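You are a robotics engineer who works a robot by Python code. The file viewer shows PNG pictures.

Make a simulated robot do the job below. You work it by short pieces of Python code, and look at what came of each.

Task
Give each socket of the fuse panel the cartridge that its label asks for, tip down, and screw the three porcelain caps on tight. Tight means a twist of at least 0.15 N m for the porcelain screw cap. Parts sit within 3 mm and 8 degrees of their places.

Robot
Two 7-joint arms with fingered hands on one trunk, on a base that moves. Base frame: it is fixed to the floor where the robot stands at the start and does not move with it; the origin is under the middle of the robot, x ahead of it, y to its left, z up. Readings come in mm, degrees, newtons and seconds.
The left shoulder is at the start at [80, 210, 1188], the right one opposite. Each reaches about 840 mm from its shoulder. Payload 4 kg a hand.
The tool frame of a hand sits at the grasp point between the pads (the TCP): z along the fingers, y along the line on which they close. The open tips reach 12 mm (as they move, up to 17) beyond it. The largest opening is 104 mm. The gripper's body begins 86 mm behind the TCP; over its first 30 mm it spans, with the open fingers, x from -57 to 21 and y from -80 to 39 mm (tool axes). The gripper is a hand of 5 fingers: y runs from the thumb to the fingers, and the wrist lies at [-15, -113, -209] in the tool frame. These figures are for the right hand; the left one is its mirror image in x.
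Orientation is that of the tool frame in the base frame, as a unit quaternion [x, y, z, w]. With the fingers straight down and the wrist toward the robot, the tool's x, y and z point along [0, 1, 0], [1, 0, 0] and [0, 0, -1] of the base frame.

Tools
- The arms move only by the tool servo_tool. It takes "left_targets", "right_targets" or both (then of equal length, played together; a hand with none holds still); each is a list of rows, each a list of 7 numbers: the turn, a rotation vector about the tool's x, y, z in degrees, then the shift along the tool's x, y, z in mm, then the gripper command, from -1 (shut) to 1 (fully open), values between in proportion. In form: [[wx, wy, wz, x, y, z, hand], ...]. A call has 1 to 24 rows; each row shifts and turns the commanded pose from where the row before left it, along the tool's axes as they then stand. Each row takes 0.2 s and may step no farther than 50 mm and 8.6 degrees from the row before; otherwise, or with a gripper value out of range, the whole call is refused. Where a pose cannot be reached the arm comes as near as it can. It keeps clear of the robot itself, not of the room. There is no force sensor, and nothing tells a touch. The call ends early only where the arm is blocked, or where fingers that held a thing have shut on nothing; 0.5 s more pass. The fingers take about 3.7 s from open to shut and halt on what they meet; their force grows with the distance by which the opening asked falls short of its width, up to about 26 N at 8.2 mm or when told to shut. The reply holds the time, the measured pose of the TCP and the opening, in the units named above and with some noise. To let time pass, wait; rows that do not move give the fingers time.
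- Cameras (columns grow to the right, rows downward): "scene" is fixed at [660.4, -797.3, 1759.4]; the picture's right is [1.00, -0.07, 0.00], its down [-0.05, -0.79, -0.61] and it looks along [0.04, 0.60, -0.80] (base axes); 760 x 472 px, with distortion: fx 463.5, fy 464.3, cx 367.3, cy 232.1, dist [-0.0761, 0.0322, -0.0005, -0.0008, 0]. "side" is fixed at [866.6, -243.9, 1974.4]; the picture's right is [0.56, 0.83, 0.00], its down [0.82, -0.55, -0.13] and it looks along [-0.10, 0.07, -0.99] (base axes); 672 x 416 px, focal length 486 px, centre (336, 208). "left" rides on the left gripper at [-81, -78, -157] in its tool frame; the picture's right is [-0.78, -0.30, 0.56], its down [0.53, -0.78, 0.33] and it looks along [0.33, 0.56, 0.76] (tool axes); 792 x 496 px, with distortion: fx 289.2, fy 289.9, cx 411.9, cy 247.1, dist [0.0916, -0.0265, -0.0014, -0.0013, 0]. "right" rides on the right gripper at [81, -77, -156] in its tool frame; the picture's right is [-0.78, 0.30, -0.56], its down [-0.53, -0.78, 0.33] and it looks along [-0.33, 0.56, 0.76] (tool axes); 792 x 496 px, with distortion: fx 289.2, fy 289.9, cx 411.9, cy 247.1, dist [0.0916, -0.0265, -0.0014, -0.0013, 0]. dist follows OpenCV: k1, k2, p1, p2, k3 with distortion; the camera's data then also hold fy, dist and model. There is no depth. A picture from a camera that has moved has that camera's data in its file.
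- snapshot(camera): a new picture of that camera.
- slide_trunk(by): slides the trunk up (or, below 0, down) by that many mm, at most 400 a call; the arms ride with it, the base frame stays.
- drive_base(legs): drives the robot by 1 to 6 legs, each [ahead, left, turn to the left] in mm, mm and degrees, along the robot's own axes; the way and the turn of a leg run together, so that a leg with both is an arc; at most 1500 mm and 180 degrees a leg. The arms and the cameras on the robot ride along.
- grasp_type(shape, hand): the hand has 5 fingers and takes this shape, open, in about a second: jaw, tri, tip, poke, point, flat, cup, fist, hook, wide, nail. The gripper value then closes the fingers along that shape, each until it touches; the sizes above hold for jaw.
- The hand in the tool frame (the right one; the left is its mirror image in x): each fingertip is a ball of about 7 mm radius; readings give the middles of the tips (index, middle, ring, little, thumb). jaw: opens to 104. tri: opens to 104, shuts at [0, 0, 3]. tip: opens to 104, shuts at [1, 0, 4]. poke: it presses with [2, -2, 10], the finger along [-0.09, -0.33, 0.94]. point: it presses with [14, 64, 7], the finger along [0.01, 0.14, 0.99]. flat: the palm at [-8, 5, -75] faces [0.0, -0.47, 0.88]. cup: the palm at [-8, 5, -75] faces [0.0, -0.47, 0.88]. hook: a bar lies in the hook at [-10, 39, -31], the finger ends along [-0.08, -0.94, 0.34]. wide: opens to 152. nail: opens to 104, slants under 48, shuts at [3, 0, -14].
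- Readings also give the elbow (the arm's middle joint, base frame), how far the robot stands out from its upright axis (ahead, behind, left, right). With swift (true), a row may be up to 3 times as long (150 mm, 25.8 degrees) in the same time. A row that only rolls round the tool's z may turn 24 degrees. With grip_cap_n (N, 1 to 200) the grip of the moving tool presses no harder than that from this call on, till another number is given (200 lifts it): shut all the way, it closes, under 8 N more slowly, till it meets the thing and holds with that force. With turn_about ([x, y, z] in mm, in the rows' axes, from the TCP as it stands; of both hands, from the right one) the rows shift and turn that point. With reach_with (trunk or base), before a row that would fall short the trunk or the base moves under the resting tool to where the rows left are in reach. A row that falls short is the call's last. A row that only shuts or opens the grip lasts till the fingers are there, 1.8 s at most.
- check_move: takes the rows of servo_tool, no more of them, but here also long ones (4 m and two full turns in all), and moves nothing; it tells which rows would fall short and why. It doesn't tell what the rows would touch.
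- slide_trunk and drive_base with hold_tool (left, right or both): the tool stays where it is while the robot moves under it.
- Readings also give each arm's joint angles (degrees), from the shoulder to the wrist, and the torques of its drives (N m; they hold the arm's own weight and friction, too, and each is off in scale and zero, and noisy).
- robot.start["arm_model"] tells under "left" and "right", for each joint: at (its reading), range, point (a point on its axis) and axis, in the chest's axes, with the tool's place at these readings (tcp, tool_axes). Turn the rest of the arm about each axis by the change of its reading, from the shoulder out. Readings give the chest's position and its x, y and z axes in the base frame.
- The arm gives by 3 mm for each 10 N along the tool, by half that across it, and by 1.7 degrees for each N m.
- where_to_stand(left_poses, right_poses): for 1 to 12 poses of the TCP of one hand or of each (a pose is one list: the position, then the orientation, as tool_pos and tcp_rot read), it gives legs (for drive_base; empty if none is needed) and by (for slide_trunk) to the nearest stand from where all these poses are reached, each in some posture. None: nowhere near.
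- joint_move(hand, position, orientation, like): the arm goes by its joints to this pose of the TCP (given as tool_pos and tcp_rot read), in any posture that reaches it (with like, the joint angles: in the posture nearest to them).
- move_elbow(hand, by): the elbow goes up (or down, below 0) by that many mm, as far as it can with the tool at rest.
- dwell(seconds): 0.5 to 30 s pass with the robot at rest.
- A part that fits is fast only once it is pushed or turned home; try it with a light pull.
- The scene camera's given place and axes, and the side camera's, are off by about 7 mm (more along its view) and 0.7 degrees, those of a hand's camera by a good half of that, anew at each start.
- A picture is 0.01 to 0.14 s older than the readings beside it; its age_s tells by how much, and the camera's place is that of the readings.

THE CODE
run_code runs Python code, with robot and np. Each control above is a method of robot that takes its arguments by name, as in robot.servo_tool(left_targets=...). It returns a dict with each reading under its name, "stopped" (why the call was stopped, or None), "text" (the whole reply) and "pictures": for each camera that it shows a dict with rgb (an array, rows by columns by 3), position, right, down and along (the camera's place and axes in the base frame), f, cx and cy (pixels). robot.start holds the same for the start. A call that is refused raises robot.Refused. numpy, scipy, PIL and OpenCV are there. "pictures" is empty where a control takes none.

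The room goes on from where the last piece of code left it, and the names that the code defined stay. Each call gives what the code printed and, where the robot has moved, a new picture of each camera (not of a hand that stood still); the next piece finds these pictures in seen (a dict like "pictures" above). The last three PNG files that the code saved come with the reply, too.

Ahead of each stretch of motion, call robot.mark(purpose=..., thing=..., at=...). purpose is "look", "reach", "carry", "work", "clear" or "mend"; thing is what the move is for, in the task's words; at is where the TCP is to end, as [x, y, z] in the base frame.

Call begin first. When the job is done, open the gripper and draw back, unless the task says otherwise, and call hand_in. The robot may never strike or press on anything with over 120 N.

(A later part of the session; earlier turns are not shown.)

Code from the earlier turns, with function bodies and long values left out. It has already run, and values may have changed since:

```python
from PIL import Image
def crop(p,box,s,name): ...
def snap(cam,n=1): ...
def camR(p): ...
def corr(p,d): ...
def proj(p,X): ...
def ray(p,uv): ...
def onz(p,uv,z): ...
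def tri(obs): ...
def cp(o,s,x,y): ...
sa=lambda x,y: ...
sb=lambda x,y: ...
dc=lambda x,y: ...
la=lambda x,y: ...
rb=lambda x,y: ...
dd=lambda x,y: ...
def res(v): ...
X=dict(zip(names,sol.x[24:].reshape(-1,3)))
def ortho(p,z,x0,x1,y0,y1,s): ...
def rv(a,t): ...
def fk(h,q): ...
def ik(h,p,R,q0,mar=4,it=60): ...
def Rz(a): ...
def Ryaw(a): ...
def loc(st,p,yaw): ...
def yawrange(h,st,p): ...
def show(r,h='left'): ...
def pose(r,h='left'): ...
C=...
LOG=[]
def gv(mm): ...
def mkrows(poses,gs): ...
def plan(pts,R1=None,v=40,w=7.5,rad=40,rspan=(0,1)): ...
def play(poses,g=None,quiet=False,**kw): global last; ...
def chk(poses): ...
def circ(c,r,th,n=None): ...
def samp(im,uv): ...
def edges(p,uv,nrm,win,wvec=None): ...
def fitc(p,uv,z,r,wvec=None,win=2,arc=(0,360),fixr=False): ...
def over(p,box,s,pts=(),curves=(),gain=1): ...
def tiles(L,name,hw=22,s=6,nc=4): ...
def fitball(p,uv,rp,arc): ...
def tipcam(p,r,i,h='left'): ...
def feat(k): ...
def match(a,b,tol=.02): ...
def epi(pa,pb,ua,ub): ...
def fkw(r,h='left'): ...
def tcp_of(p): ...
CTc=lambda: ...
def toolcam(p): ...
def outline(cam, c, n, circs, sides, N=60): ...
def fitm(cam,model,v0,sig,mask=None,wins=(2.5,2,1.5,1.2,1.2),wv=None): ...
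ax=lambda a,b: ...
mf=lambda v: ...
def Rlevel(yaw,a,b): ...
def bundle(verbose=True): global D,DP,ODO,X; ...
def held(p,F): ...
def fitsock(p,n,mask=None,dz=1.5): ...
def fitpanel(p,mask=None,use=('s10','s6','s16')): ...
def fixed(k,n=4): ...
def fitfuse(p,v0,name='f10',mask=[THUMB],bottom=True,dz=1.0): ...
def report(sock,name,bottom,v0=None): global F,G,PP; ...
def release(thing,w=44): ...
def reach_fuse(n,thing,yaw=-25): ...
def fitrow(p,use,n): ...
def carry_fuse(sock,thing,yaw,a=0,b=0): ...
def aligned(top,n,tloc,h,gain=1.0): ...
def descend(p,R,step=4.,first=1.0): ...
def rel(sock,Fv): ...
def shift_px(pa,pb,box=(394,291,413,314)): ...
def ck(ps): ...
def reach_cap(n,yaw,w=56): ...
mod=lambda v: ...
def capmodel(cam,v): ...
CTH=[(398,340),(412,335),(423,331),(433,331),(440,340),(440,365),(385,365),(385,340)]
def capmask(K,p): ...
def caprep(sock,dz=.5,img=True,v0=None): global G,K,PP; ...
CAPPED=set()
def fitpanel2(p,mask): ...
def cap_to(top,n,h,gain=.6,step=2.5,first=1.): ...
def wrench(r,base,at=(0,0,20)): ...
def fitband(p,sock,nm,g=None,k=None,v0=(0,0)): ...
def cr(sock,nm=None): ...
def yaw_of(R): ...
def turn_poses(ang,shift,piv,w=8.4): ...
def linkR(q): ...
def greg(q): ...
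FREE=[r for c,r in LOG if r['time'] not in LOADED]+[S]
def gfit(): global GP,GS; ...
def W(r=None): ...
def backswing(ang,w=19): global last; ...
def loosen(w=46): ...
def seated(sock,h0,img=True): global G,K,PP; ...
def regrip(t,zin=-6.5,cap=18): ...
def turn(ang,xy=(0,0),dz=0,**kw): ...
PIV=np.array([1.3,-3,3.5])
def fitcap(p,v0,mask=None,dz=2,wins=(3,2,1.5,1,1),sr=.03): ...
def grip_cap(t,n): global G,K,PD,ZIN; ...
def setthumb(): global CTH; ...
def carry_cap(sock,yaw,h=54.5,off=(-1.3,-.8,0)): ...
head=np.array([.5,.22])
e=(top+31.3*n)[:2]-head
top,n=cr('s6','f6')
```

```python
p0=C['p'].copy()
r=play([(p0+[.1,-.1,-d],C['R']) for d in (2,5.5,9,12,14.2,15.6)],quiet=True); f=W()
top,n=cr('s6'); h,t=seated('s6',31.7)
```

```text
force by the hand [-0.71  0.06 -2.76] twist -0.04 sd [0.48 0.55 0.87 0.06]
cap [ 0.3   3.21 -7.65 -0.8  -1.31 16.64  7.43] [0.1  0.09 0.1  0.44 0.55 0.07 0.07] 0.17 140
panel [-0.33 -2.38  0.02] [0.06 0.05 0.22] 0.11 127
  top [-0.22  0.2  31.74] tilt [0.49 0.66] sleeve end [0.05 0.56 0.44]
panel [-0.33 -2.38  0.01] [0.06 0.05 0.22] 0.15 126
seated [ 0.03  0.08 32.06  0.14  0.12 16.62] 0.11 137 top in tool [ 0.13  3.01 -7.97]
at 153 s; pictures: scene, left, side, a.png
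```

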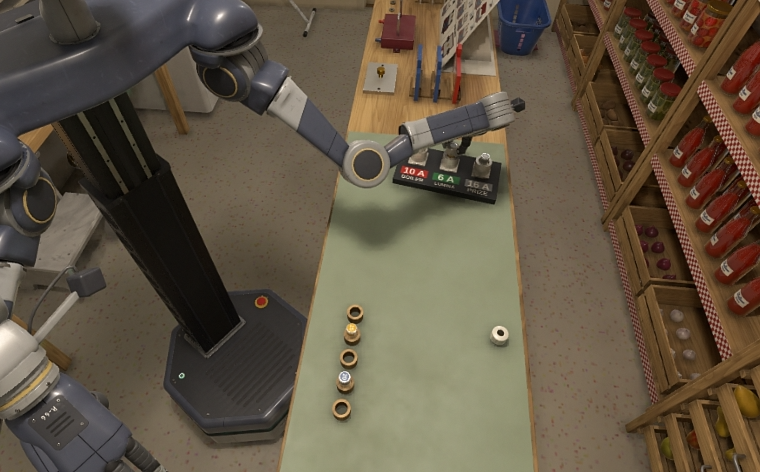

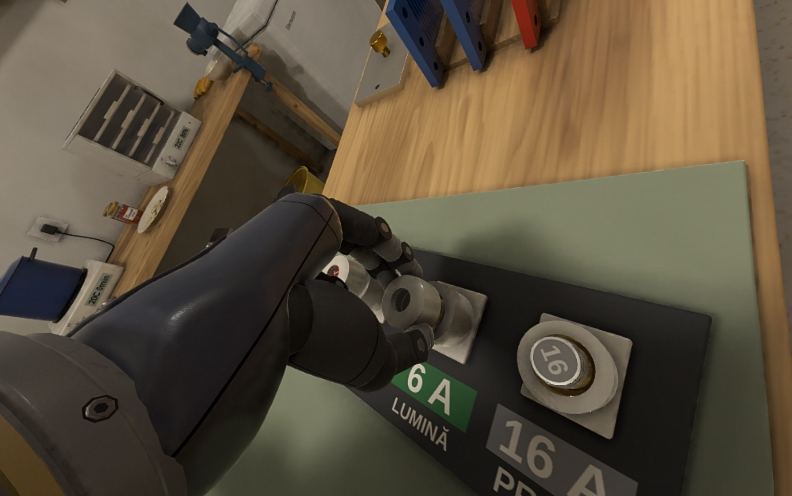

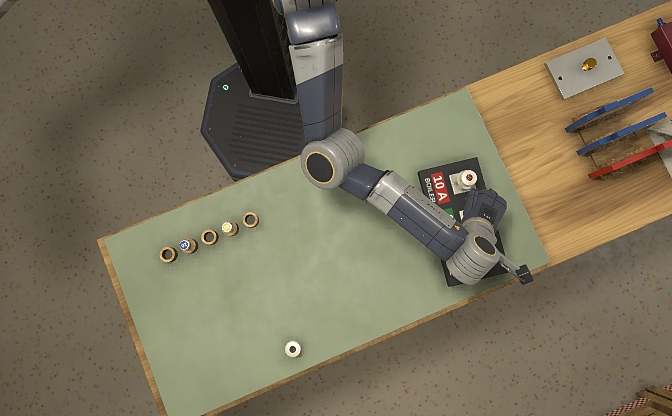

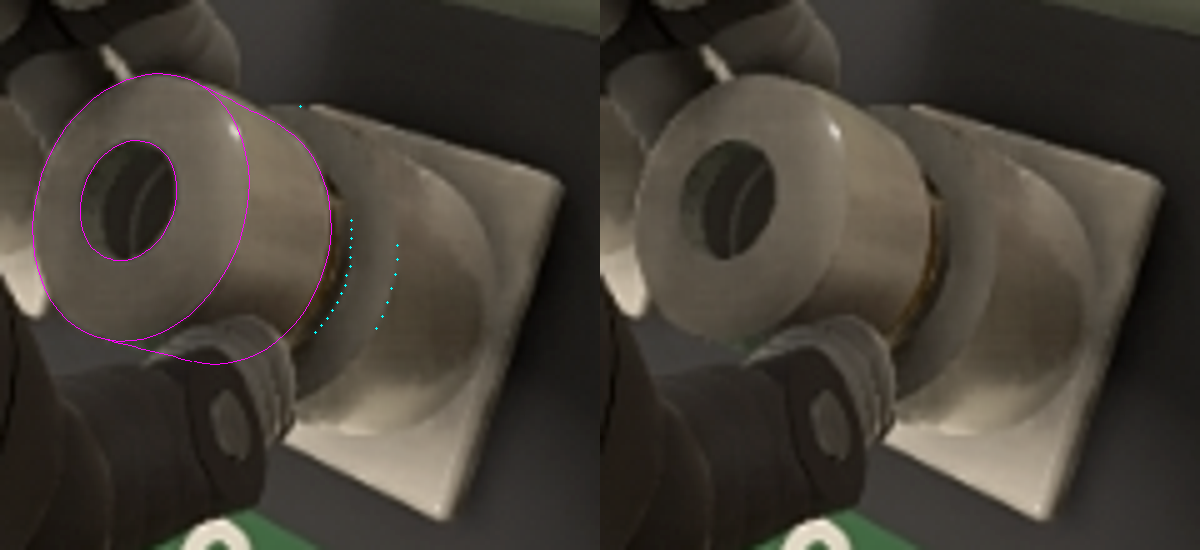

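```python
def W(r=None):
    r=last if r is None else r; return wrench(r,greg(r['left_joint angles'])@GP*GS,at=(PIV[0],PIV[1],5))
PIV=np.array([.05,2.8,3.5]); print(C['p']+C['R']@PIV-X['s6'])
assert ck(turn_poses(-190,[1.5,.4,-3],PIV)[::2]).startswith('every row')
robot.mark(purpose='work',thing='porcelain screw cap',at=[942,76,936])
f=turn(80,(.6,.5),-1.3); setthumb(); h,t=seated('s6',31.2)
assert np.linalg.norm(f[:3])<9 and h<31.7
f=turn(110,np.array([.6,0])-f[:2]/5,0); setthumb(); h,t=seated('s6',30.1); print(C['p']+C['R']@PIV-X['s6'])
```

```text
[-1.49 -0.86 20.1 ]
yaw 35 lag 0.08 open 27.5 [[-7.8, 21.8, 4.5], [8.8, 21.3, 3.0], [-1.7, -18.9, 2.2]] q [16.8, 33.8, 50.8, 90.9, -31.1, -72.8, 5.7]
force by the hand [-2.86 -1.33 -3.72] twist -0.03 sd [0.89 0.52 1.15 0.06]
panel [-1.09  0.43 -0.47] [0.09 0.1  0.19] 0.1 130
seated [ 0.02  0.   31.59  0.04 -0.03 16.6 ] 0.19 134 top in tool [-0.24  3.17 -8.03]
yaw -75 lag 0.19 open 27.8 [[-9.7, 21.4, 4.2], [8.8, 21.3, 3.0], [-1.7, -18.9, 2.2]] q [58.3, 54.7, 31.7, 47.8, 12.4, -109.8, -103.2]
force by the hand [-1.    0.74 -3.9 ] twist -0.02 sd [0.49 0.53 0.86 0.06]
panel [ 0.65  0.42 -1.53] [0.11 0.12 0.34] 0.12 36
seated [-0.01 -0.01 30.03 -0.08 -0.   16.66] 0.12 132 top in tool [-0.03  3.11 -8.01]
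[ 0.29 -0.1  16.84]
at 159 s; pictures: scene, left, side, a.png
```

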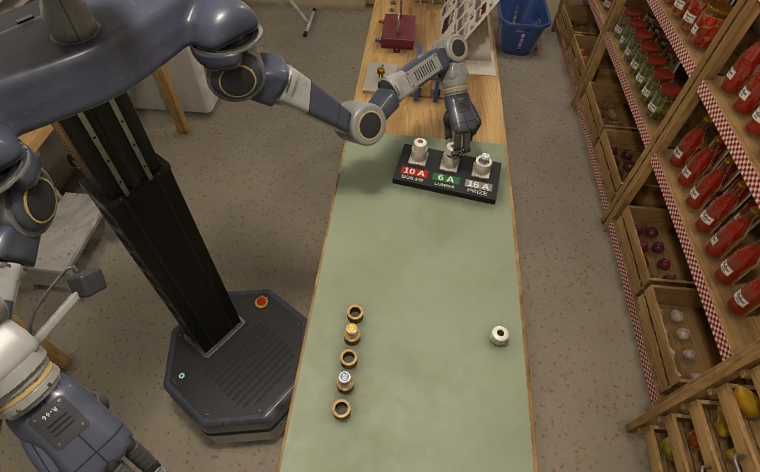

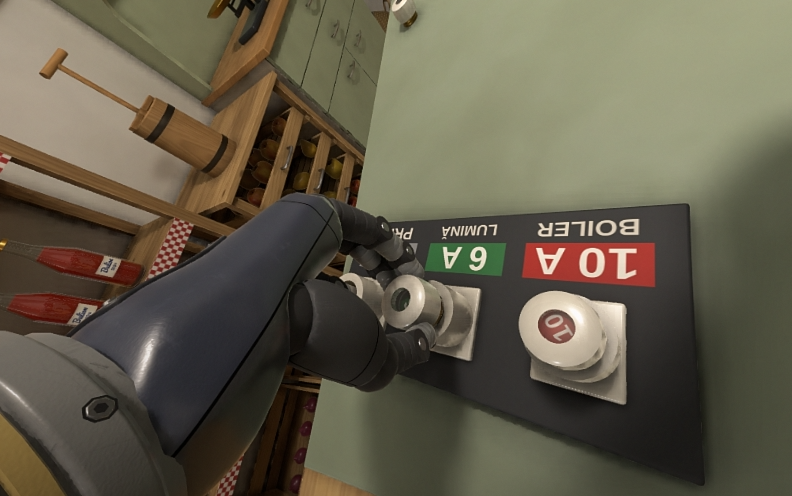

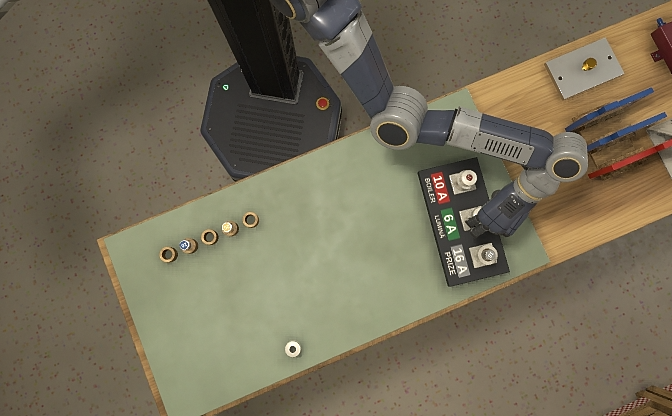

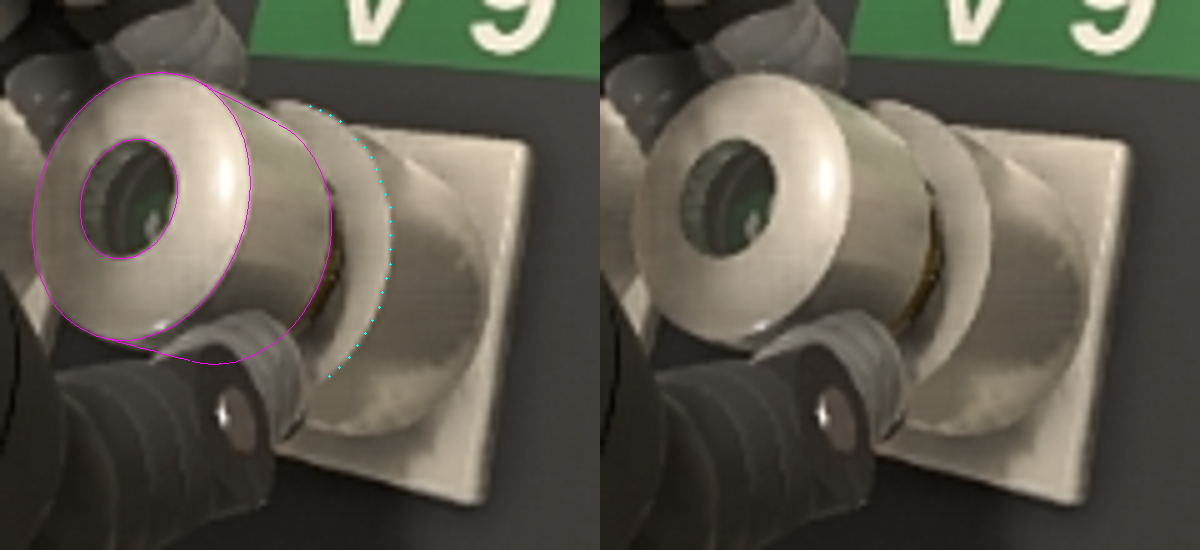

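```python
OFF={'s6':([-75,35,115],[[.45,-.25,-.7],[-.3,-.1,-.7],[-1.4,-.85,0]])}
def cpose(sock,yaw,h):
    ys,o=OFF[sock]; o=np.array(o); c=X[sock]+[np.interp(yaw,ys,o[:,i]) for i in range(3)]+[0,0,h-10.3]; R=Ryaw(yaw); return c-R@PIV,R
def stroke(sock,y0,y1,h,pitch=3.6,w=8.55):
    ang=y0-y1
    for n in range(1,90):
        k=np.arange(n)+.5; wv=np.minimum(1,np.minimum(k,n-k)/1.5+.15); u=np.cumsum(wv)/wv.sum()
        if (wv/wv.sum()).max()*ang<=w: break
    r=play([cpose(sock,y0-ang*a,h-pitch*ang*a/360) for a in u],quiet=True); p,R=pose(r)
    print('yaw',y1,'lag',round(yaw_of(R)-y1,2),'open',r['left_opening'],np.array(r['left_fingertips'])[[0,1,4]].tolist(),'q',r['left_joint angles'],'chest z',r['chest position'][2]); return W()
def newgrip(sock,y1,y0,h):
    r=play([(C['p'],C['R']),cpose(sock,y1,h)],gv(47),quiet=True); assert r['left_opening']>43; FREE.append(LOG[-1][1])
    backswing(y0-y1,w=17)
    r=play([cpose(sock,y0,h)]*2,[gv(42),-1],grip_cap_n=18,quiet=True); print('open',r['left_opening'],np.array(r['left_fingertips'])[[0,1,4]].tolist()); gfit(); return W()
PIV=np.array([1.0,0.,3.5]); hh=30.05; tot=190
f=newgrip('s6',-75,115,hh); setthumb(); h,t=seated('s6',hh)
assert abs(h-hh)<.8 and np.linalg.norm(f[:3])<6 and np.linalg.norm(t[:2]-PIV[:2])<1.6
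f=stroke('s6',115,-75,hh); hh-=1.9; tot+=190; setthumb(); h,t=seated('s6',hh)
```

```text
t 163.9 stopped None pos [943.2, 74.5, 941.6] open 45.8 eul [  0.14   0.09 115.07]
  q [25.3, 58.4, 48.9, 50.0, -77.1, -99.2, 93.3] tau [1.37, 12.51, -3.25, 3.58, -0.74, -0.33, 0.0] elbow [694.2, -129.9, 1108.9] chest [263.3, -136.7, 1277.7]
  tips [[-8.8, 31.0, 4.0], [9.7, 31.5, 4.3], [24.8, -6.6, -55.9], [35.6, -8.1, -62.1], [0.3, -30.7, 3.2]]
  err [-0.29  0.99 -0.91] [-0.14  0.09  0.07]
open 26.1 [[-9.2, 19.0, 4.0], [8.4, 19.3, 4.4], [-0.4, -21.6, 3.0]]
42 rms [0.3  0.39 0.32 0.3  0.06 0.08 0.05] [1.   0.98 1.03 1.   0.98 1.01 1.  ]
force by the hand [-0.55  0.34  0.58] twist 0.01 sd [0.48 0.54 0.88 0.06]
panel [-1.31 -0.39 -0.85] [0.06 0.05 0.28] 0.19 109
seated [ 0.03  0.11 30.15  0.15  0.18 16.69] 0.1 141 top in tool [ 2.16  0.54 -7.72]
yaw -75 lag -0.07 open 26.3 [[-9.2, 19.0, 4.0], [8.8, 20.1, 2.2], [-0.7, -20.8, 2.8]] q [57.5, 54.1, 31.1, 48.9, 11.8, -109.6, -102.9] chest z 1277.0
force by the hand [ 5.15  2.64 -1.34] twist 0.0 sd [0.49 0.52 0.88 0.06]
panel [-1.21  1.2   2.42] [0.12 0.11 0.34] 0.19 38
seated [-0.01 -0.08 27.26 -0.21 -0.08 16.42] 0.19 143 top in tool [  1.01  -0.03 -10.29]
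at 171 s; pictures: scene, side, a.png
```

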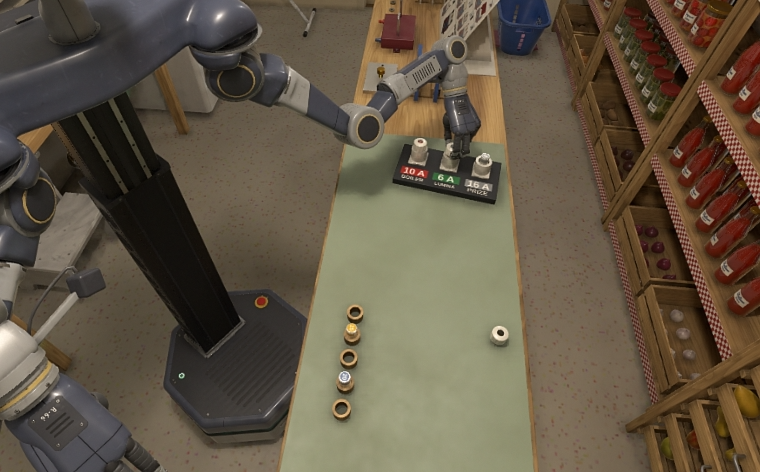

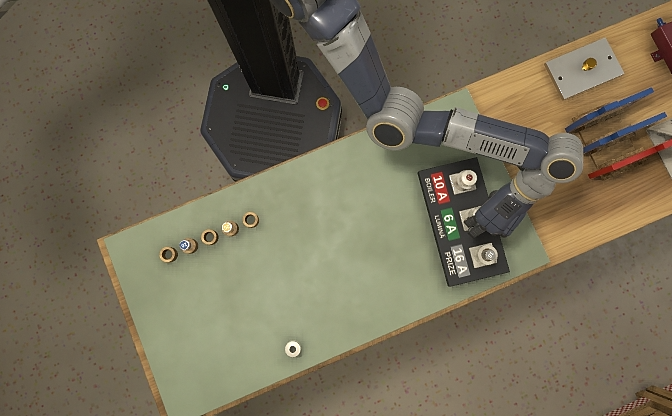

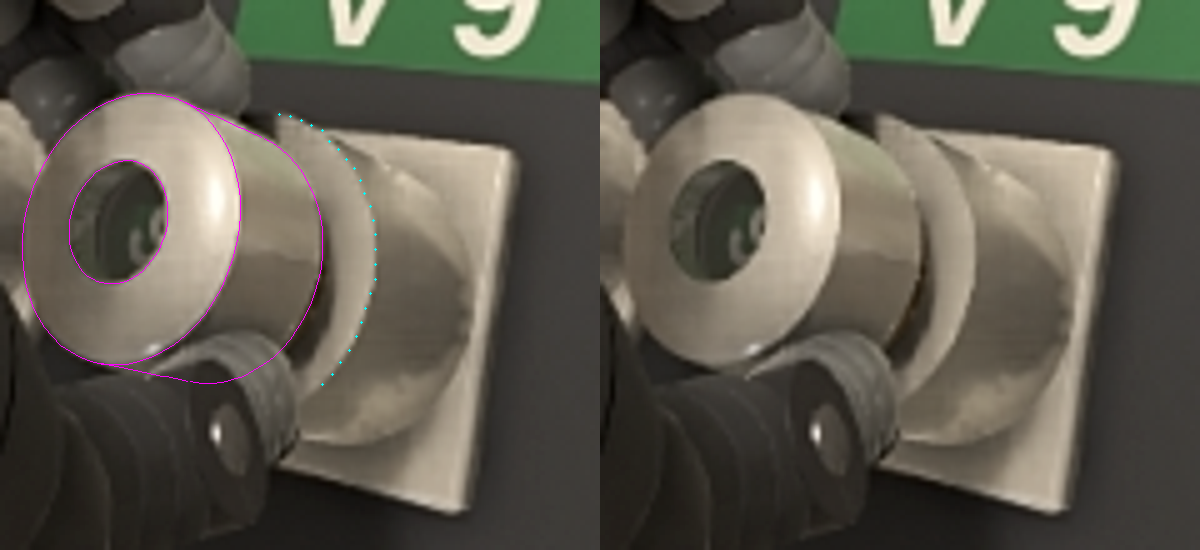

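```python
PIV0=np.array([1.2,0.,3.5])
def stroke(sock,y0,y1,h,pitch=3.6,w=8.55,blend=.7):
    ang=y0-y1
    for n in range(1,90):
        k=np.arange(n)+.5; wv=np.minimum(1,np.minimum(k,n-k)/1.5+.15); u=np.cumsum(wv)/wv.sum()
        if (wv/wv.sum()).max()*ang<=w: break
    d=C['p']-cpose(sock,y0,h)[0]; ps=[]
    for a in u:
        p,R=cpose(sock,y0-ang*a,h-pitch*ang*a/360); ps.append((p+d*np.array([1-blend*min(1,a*ang/100)]*2+[1]),R))
    r=play(ps,quiet=True); p,R=pose(r)
    print('yaw',y1,'lag',round(yaw_of(R)-y1,2),'open',r['left_opening'],np.array(r['left_fingertips'])[[0,1,4]].tolist(),'q',r['left_joint angles'],'chest z',r['chest position'][2]); return W()
def regrip_at(sock,y1,y0):
    global PIV
    PIV=PIV0.copy(); f=newgrip(sock,y1,y0,hh); setthumb(); h,t=seated(sock,hh)
    assert abs(h-hh)<.9 and np.linalg.norm(f[:3])<7 and np.linalg.norm(t[:2]-PIV[:2])<3
    PIV[:2]=t[:2]; print('centre',C['p']+C['R']@PIV-X[sock])
OFF['s6'][1][2]=[-1.9,-.9,.5]
for i in range(2):
    regrip_at('s6',-75,115)
    f=stroke('s6',115,-75,hh); hh-=1.9; tot+=190; print('total',tot)
    if f[3]<-.17 or np.linalg.norm(f[:3])>9: break
```

```text
t 175.8 stopped None pos [944.2, 76.1, 938.5] open 47.3 eul [ -0.03  -0.11 115.29]
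  q [25.4, 58.2, 49.1, 49.5, -77.1, -98.6, 94.0] tau [0.35, 11.98, -3.61, 3.8, -0.65, -0.41, -0.02] elbow [693.2, -131.7, 1108.9] chest [264.3, -136.3, 1278.7]
  tips [[-9.1, 29.9, 3.6], [9.3, 29.2, 3.3], [25.1, -7.2, -55.7], [35.4, -8.2, -61.4], [0.5, -32.0, 3.0]]
  err [ 0.53  2.51 -2.11] [0.11 0.02 0.29]
open 27.5 [[-8.5, 19.5, 4.2], [8.3, 20.1, 3.8], [-0.3, -21.0, 3.8]]
44 rms [0.3  0.38 0.34 0.3  0.06 0.08 0.05] [1.   0.98 1.03 1.   0.98 1.01 1.  ]
force by the hand [0.2  0.8  0.78] twist -0.05 sd [0.48 0.54 0.88 0.06]
panel [-2.17 -0.76 -0.8 ] [0.07 0.05 0.28] 0.19 97
seated [ 0.01  0.03 28.13  0.1   0.14 16.63] 0.19 133 top in tool [ 1.05  0.75 -8.56]
centre [-2.08 -0.15 18.35]
yaw -75 lag 0.17 open 26.5 [[-9.1, 20.6, 3.3], [8.7, 19.6, 2.4], [0.0, -20.4, 2.4]] q [57.1, 54.4, 32.2, 48.3, 10.3, -109.1, -103.1] chest z 1276.2
force by the hand [ 1.89  2.21 -1.6 ] twist -0.1 sd [0.49 0.51 0.88 0.06]
total 570
t 187.4 stopped None pos [942.4, 75.9, 935.4] open 47.4 eul [  0.11  -0.02 115.18]
  q [25.0, 58.3, 50.4, 49.4, -78.0, -98.1, 93.9] tau [0.68, 12.03, -3.88, 3.36, -0.7, -0.29, 0.02] elbow [694.0, -132.6, 1106.7] chest [264.6, -136.4, 1279.0]
  tips [[-8.0, 30.1, 3.8], [8.3, 31.2, 3.1], [25.0, -7.4, -56.1], [36.7, -8.1, -61.8], [0.1, -32.7, 3.3]]
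  err [-1.27  2.31 -3.31] [-0.02  0.11  0.18]
open 27.8 [[-7.9, 18.9, 4.5], [8.9, 18.3, 2.4], [0.4, -23.2, 2.9]]
46 rms [0.29 0.38 0.33 0.29 0.06 0.08 0.05] [1.   0.98 1.03 1.   0.98 1.01 1.  ]
force by the hand [ 0.41 -0.6  -0.34] twist 0.0 sd [0.48 0.54 0.88 0.06]
panel [-1.02 -1.55 -0.05] [0.06 0.05 0.3 ] 0.15 102
seated [ 0.01  0.03 26.25  0.18  0.07 16.61] 0.18 137 top in tool [ 0.27 -0.65 -8.36]
centre [-0.79 -1.1  16.45]
yaw -75 lag 0.29 open 23.9 [[-8.3, 17.9, 4.1], [9.0, 17.1, 4.8], [-0.8, -23.0, 3.2]] q [56.7, 54.6, 32.9, 47.9, 9.8, -108.8, -103.2] chest z 1278.7
force by the hand [ 0.73  1.26 -1.99] twist 0.02 sd [0.49 0.51 0.88 0.06]
total 760
at 195 s; pictures: scene, left, side, a.png
```

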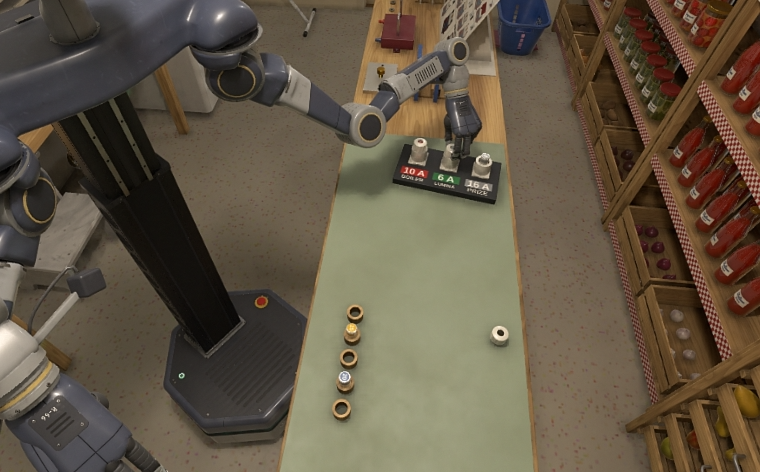

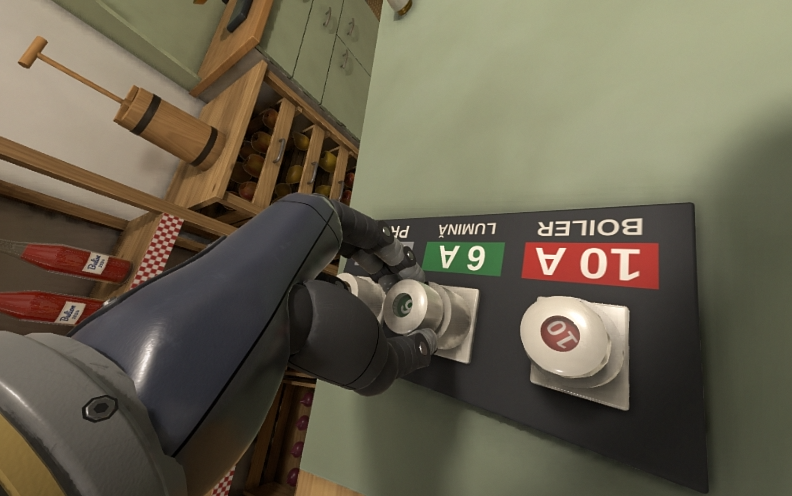

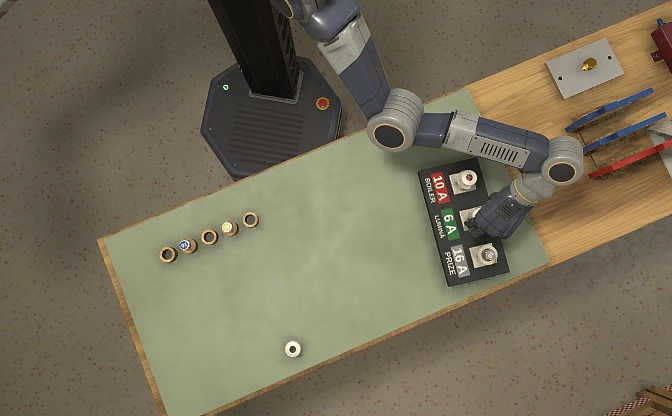

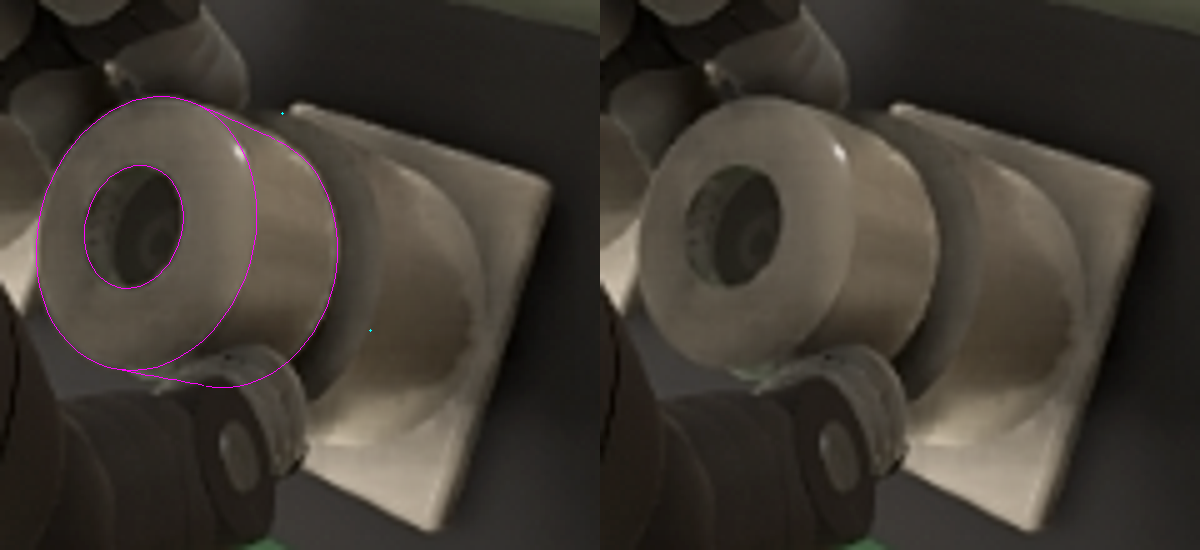

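```python
for o in OFF['s6'][1]: o[2]+=1.0
regrip_at('s6',-75,120)
y=120
for a in (165,15,10,10):
    f=stroke('s6',y,y-a,hh,pitch=3.3 if a>50 else 0); hh-=(a*3.3/360 if a>50 else 0); y-=a; tot+=a; print('total',tot)
    if f[3]<-.36 or np.linalg.norm(f[:3])>11: break
setthumb(); h,t=seated('s6',hh)
```

```text
t 199.5 stopped None pos [943.0, 74.2, 934.9] open 46.8 eul [  0.33  -0.09 120.63]
  q [26.8, 60.6, 51.7, 45.0, -79.5, -100.1, 99.7] tau [0.94, 11.75, -3.94, 3.47, -0.67, -0.36, 0.01] elbow [704.0, -130.4, 1118.4] chest [263.8, -137.1, 1276.8]
  tips [[-8.9, 30.8, 3.3], [8.1, 30.8, 3.6], [24.6, -7.1, -56.7], [36.4, -8.6, -61.3], [-0.2, -30.9, 3.1]]
  err [-0.62  0.51 -2.91] [-0.09  0.33  0.63]
open 27.2 [[-9.1, 18.6, 4.0], [8.5, 19.6, 2.6], [0.4, -22.5, 3.2]]
48 rms [0.29 0.38 0.33 0.29 0.06 0.08 0.05] [1.   0.98 1.03 1.   0.98 1.01 1.  ]
force by the hand [ 0.09 -0.76  0.18] twist 0.07 sd [0.49 0.53 0.88 0.06]
panel [-0.94 -1.08  0.15] [0.06 0.05 0.29] 0.18 100
seated [-0.    0.02 24.3   0.2   0.18 16.62] 0.11 145 top in tool [ 0.88 -0.52 -7.4 ]
centre [-1.36 -1.19 15.55]
yaw -45 lag 0.64 open 26.0 [[-7.7, 18.1, 4.1], [8.9, 18.6, 2.9], [-2.3, -21.7, 2.6]] q [46.8, 45.5, 42.9, 68.7, 7.7, -99.6, -80.2] chest z 1276.8
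force by the hand [-3.03  1.27  0.07] twist -0.24 sd [0.63 0.47 0.98 0.06]
total 925
yaw -60 lag 0.96 open 25.4 [[-8.2, 19.1, 3.1], [8.7, 17.3, 3.5], [-3.7, -21.8, 2.7]] q [52.0, 49.6, 38.7, 59.5, 9.0, -104.7, -91.9] chest z 1277.9
force by the hand [-6.91 -1.48 -0.28] twist -0.35 sd [0.55 0.5  0.93 0.06]
total 940
yaw -70 lag 1.2 open 24.4 [[-9.1, 18.6, 4.0], [10.2, 16.8, 2.6], [-4.1, -22.3, 3.0]] q [54.8, 52.6, 35.7, 52.7, 9.1, -107.4, -99.3] chest z 1277.8
force by the hand [-5.76 -0.66 -0.3 ] twist -0.47 sd [0.51 0.51 0.9  0.06]
total 950
panel [-0.8   0.54  0.65] [0.12 0.1  0.34] 0.26 40
seated [ 0.04  0.09 22.37 -0.14 -0.07 16.6 ] 0.19 135 top in tool [-1.49 -0.04 -7.94]
at 207 s; pictures: scene, left, side, a.png
```

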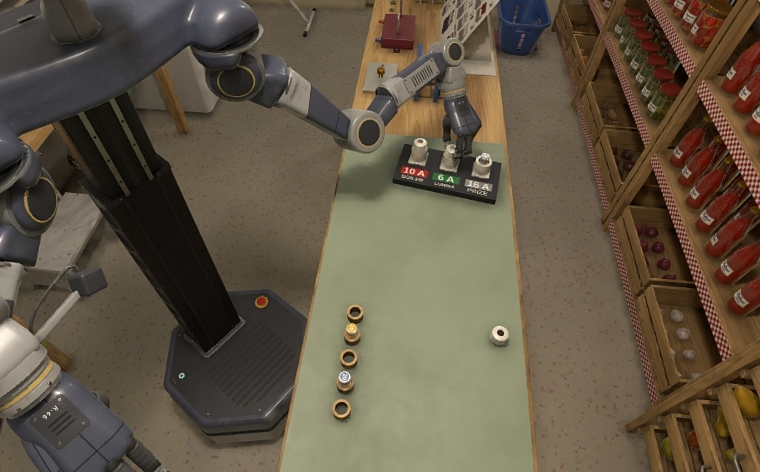

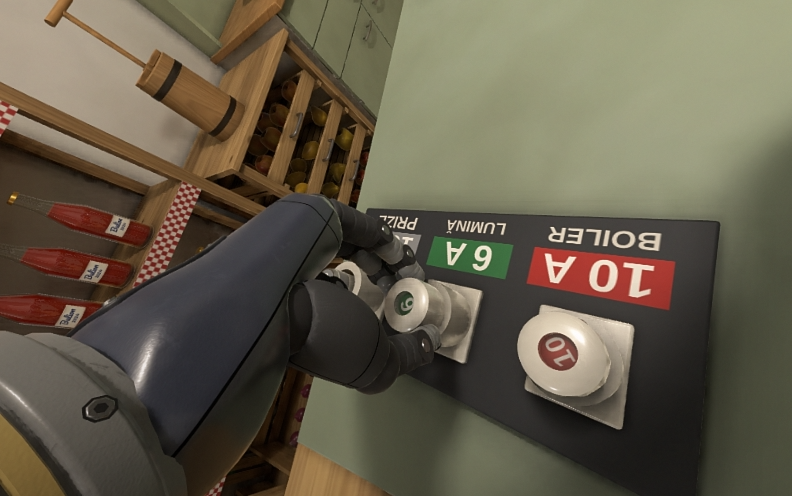

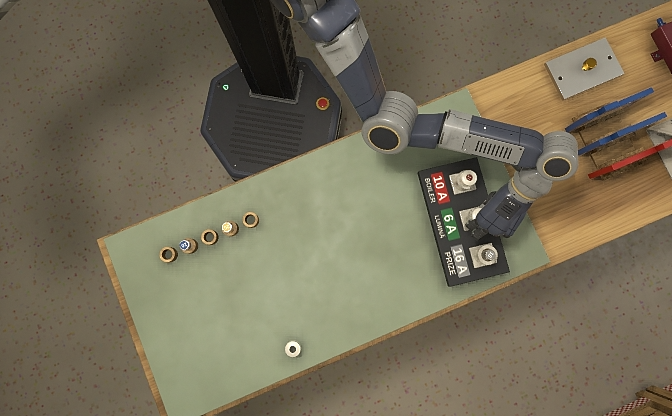

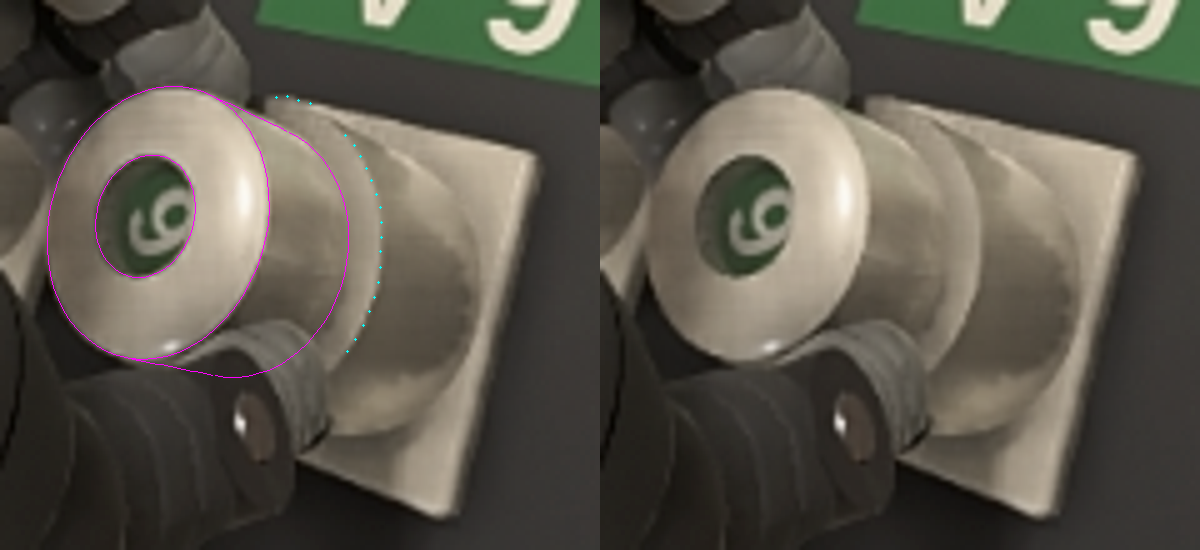

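```python
CAPPED.add('s6'); X['cC']=np.array([957.,-419.,892.95])
r=release('porcelain screw cap',47); assert r['left_opening']>42
CAIM=np.array([.8,0.,-6.5])
r=reach_cap('cC',-15,w=58); FREE.append(LOG[-1][1])
PC=snap('left',3); K=fitcap(PC,[1,0,-2,0,0]); c,n=held(PC,K); print(c-X['cC'],np.degrees(n[:2]))
Image.fromarray(np.hstack([over(PC,(365,255,465,365),6,[],K['cv'],1.2),over(PC,(365,255,465,365),6,[],[],1.2)])).save('a.png')
```

```text
t 208.9 stopped None pos [941.6, 72.9, 933.2] open 47.4 eul [ -0.32   0.17 -69.49]
  q [54.8, 52.6, 35.5, 52.4, 9.0, -107.7, -99.6] tau [0.88, 12.39, -1.9, 4.35, 0.59, -0.31, 0.04] elbow [688.8, -6.1, 1082.9] chest [264.1, -136.4, 1278.2]
  tips [[-8.7, 31.6, 3.5], [9.1, 30.8, 4.0], [25.8, -5.7, -55.8], [36.6, -8.6, -64.1], [0.1, -32.0, 3.6]]
  err [-0.44  0.67 -3.1 ] [0.05 0.36 0.51]
every row is in reach
left fingertips at the last pose, as now bent (base frame): [[988.0, -435.0, 885.0], [992.0, -418.0, 885.0], [961.0, -393.0, 945.0], [962.0, -380.0, 952.0], [929.0, -410.0, 886.0]]
t 213.3 stopped None pos [960.2, -419.9, 887.8] open 56.2 eul [ -0.36   0.28 -14.7 ]
  q [-8.1, 51.7, 30.3, 43.0, -35.2, -55.4, 20.8] tau [0.9, 13.23, -2.4, 5.69, -0.07, 0.78, 0.1] elbow [593.8, -220.9, 1077.7] chest [262.8, -137.9, 1277.1]
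  tips [[-9.2, 36.0, 4.6], [8.7, 35.6, 4.1], [25.3, -7.3, -54.5], [37.0, -7.4, -61.4], [-0.3, -36.5, 2.7]]
  err [ 3.41 -0.13 -2.65] [-0.28  0.36  0.3 ]
cap [-0.02 -5.67 -3.49 -0.19 -0.06 16.62  7.4 ] [0.26 0.22 0.48 0.4  0.4  0.03 0.07] 0.11 165
[-1.52  1.24  0.87] [-0.47 -0.47]
at 213 s; pictures: scene, left, side, a.png
```

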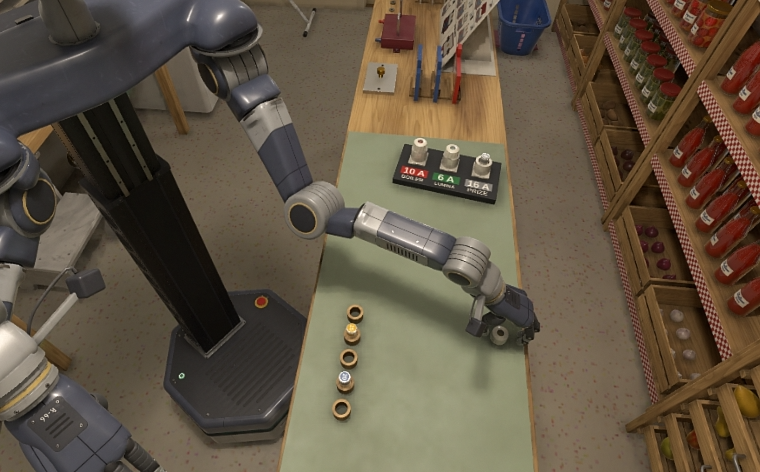

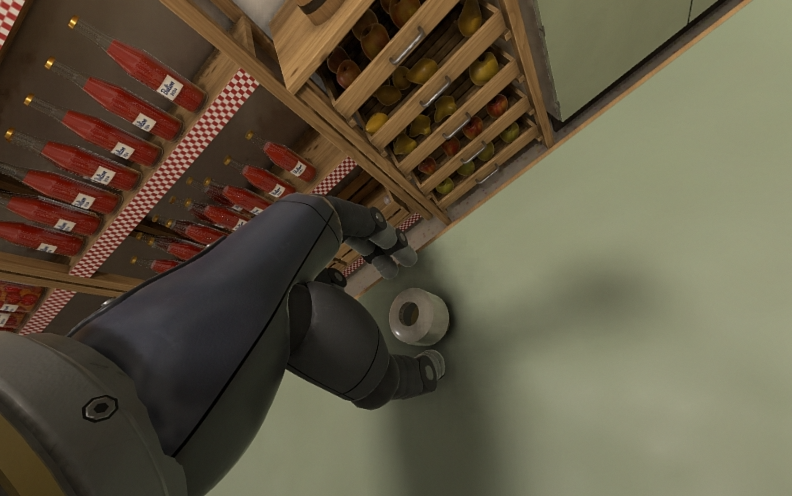

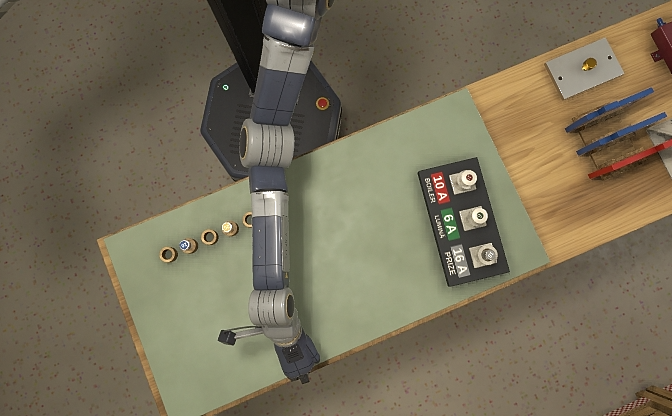

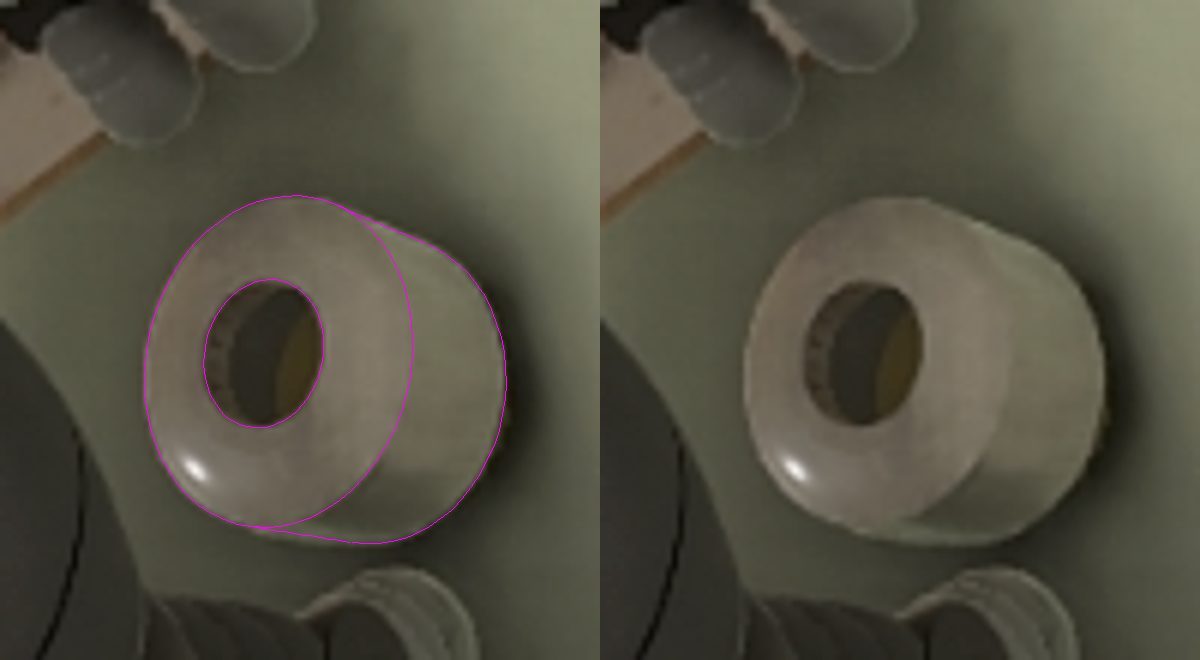

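```python
tgt=C['p']+C['R']@np.array([-.5,-5.0,3.5])
robot.mark(purpose='reach',thing='porcelain screw cap',at=tgt.tolist())
r=play([((C['p']+2*tgt)/3,C['R']),(tgt,C['R']),(tgt,C['R'])],[gv(58),gv(50),-1],grip_cap_n=18)
tt=setthumb(); PD=snap('left',3); K=fitcap(PD,[.7,tt[1]+22.5,-6.8,0,0],[CTH]); c,nn=held(PD,K); print(c-X['cC'],np.degrees(nn[:2]))
Image.fromarray(over(PD,(365,245,465,365),6,[],K['cv'],1.2)).save('b.png')
assert 17<r['left_opening']<33 and np.abs(K['v'][3:5]).max()<3.5
z1=K['v'][2]
r=carry_cap('s16',95,h=55.5,off=(-1.3,-.8,0)); FREE.append(LOG[-1][1]); gfit(); W(); tt=setthumb()
PP=snap('left',3); K=fitcap(PP,[K['v'][0],tt[1]+22.5,z1,*K['v'][3:5]],[CTH]); ZIN=(z1+.3+K['v'][2]-.2)/2; print('ZIN',ZIN)
top,n=cr('s16','f16')
```

```text
t 215.6 stopped None pos [955.1, -418.2, 884.8] open 25.9 eul [ -0.36   0.28 -14.7 ]
  q [-8.9, 50.4, 30.4, 44.7, -34.8, -55.7, 20.8] tau [1.36, 12.51, -2.29, 5.43, -0.25, 0.86, -0.01] elbow [588.7, -219.1, 1073.4] chest [262.8, -137.9, 1277.1]
  tips [[-8.7, 19.2, 4.0], [9.5, 18.6, 2.6], [25.4, -6.4, -59.8], [36.2, -8.1, -65.5], [1.4, -21.3, 2.7]]
  err [ 3.27  0.76 -2.15] [-0.28  0.36  0.3 ]
cap [ 0.14  0.2  -6.94  0.44  0.24 16.61  7.46] [0.29 0.27 0.52 0.43 0.52 0.03 0.07] 0.1 135
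[-1.23  0.18  0.14] [0.02 0.05]
every row is in reach
left fingertips at the last pose, as now bent (base frame): [[1028.0, 65.0, 961.0], [1009.0, 63.0, 962.0], [996.0, 36.0, 1025.0], [985.0, 34.0, 1031.0], [1022.0, 23.0, 962.0]]
t 220.7 stopped None pos [1021.0, 44.6, 963.5] open 24.5 eul [-0.21  0.35 95.5 ]
  q [29.2, 65.4, 39.8, 35.7, -72.2, -91.7, 86.3] tau [0.43, 13.55, -2.52, 4.0, -0.7, -0.13, 0.12] elbow [718.0, -119.8, 1137.8] chest [264.3, -137.2, 1276.9]
  tips [[-8.7, 19.2, 4.0], [8.8, 19.3, 4.3], [25.4, -4.0, -65.5], [37.2, -4.5, -70.3], [-1.0, -21.6, 3.0]]
  err [ 0.04  1.43 -5.04] [-0.16  0.17  0.5 ]
50 rms [0.29 0.38 0.34 0.28 0.06 0.08 0.05] [1.   0.98 1.03 1.   0.99 1.01 1.  ]
force by the hand [ 0.07 -0.09 -0.15] twist 0.08 sd [0.51 0.52 0.85 0.06]
cap [-0.45 -0.11 -6.54  0.15  0.99 16.61  7.42] [0.3  0.29 0.57 0.42 0.59 0.03 0.08] 0.2 138
ZIN -6.68935624188919
cap [-0.54 -0.21 -6.69  0.17  1.05 16.59  7.41] [0.09 0.1  0.1  0.42 0.61 0.07 0.07] 0.19 139
panel [-1.71 -1.59 -0.66] [0.42 0.35 1.17] 0.1 58
  top [ 1.44 -1.31 53.16] tilt [0.03 0.75] sleeve end [ 1.46 -0.9  21.87]
body at [ 0.14  0.59 11.23] [0.64 0.47 0.12] 0.11
at 221 s; pictures: scene, left, side, b.png, a.png
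```

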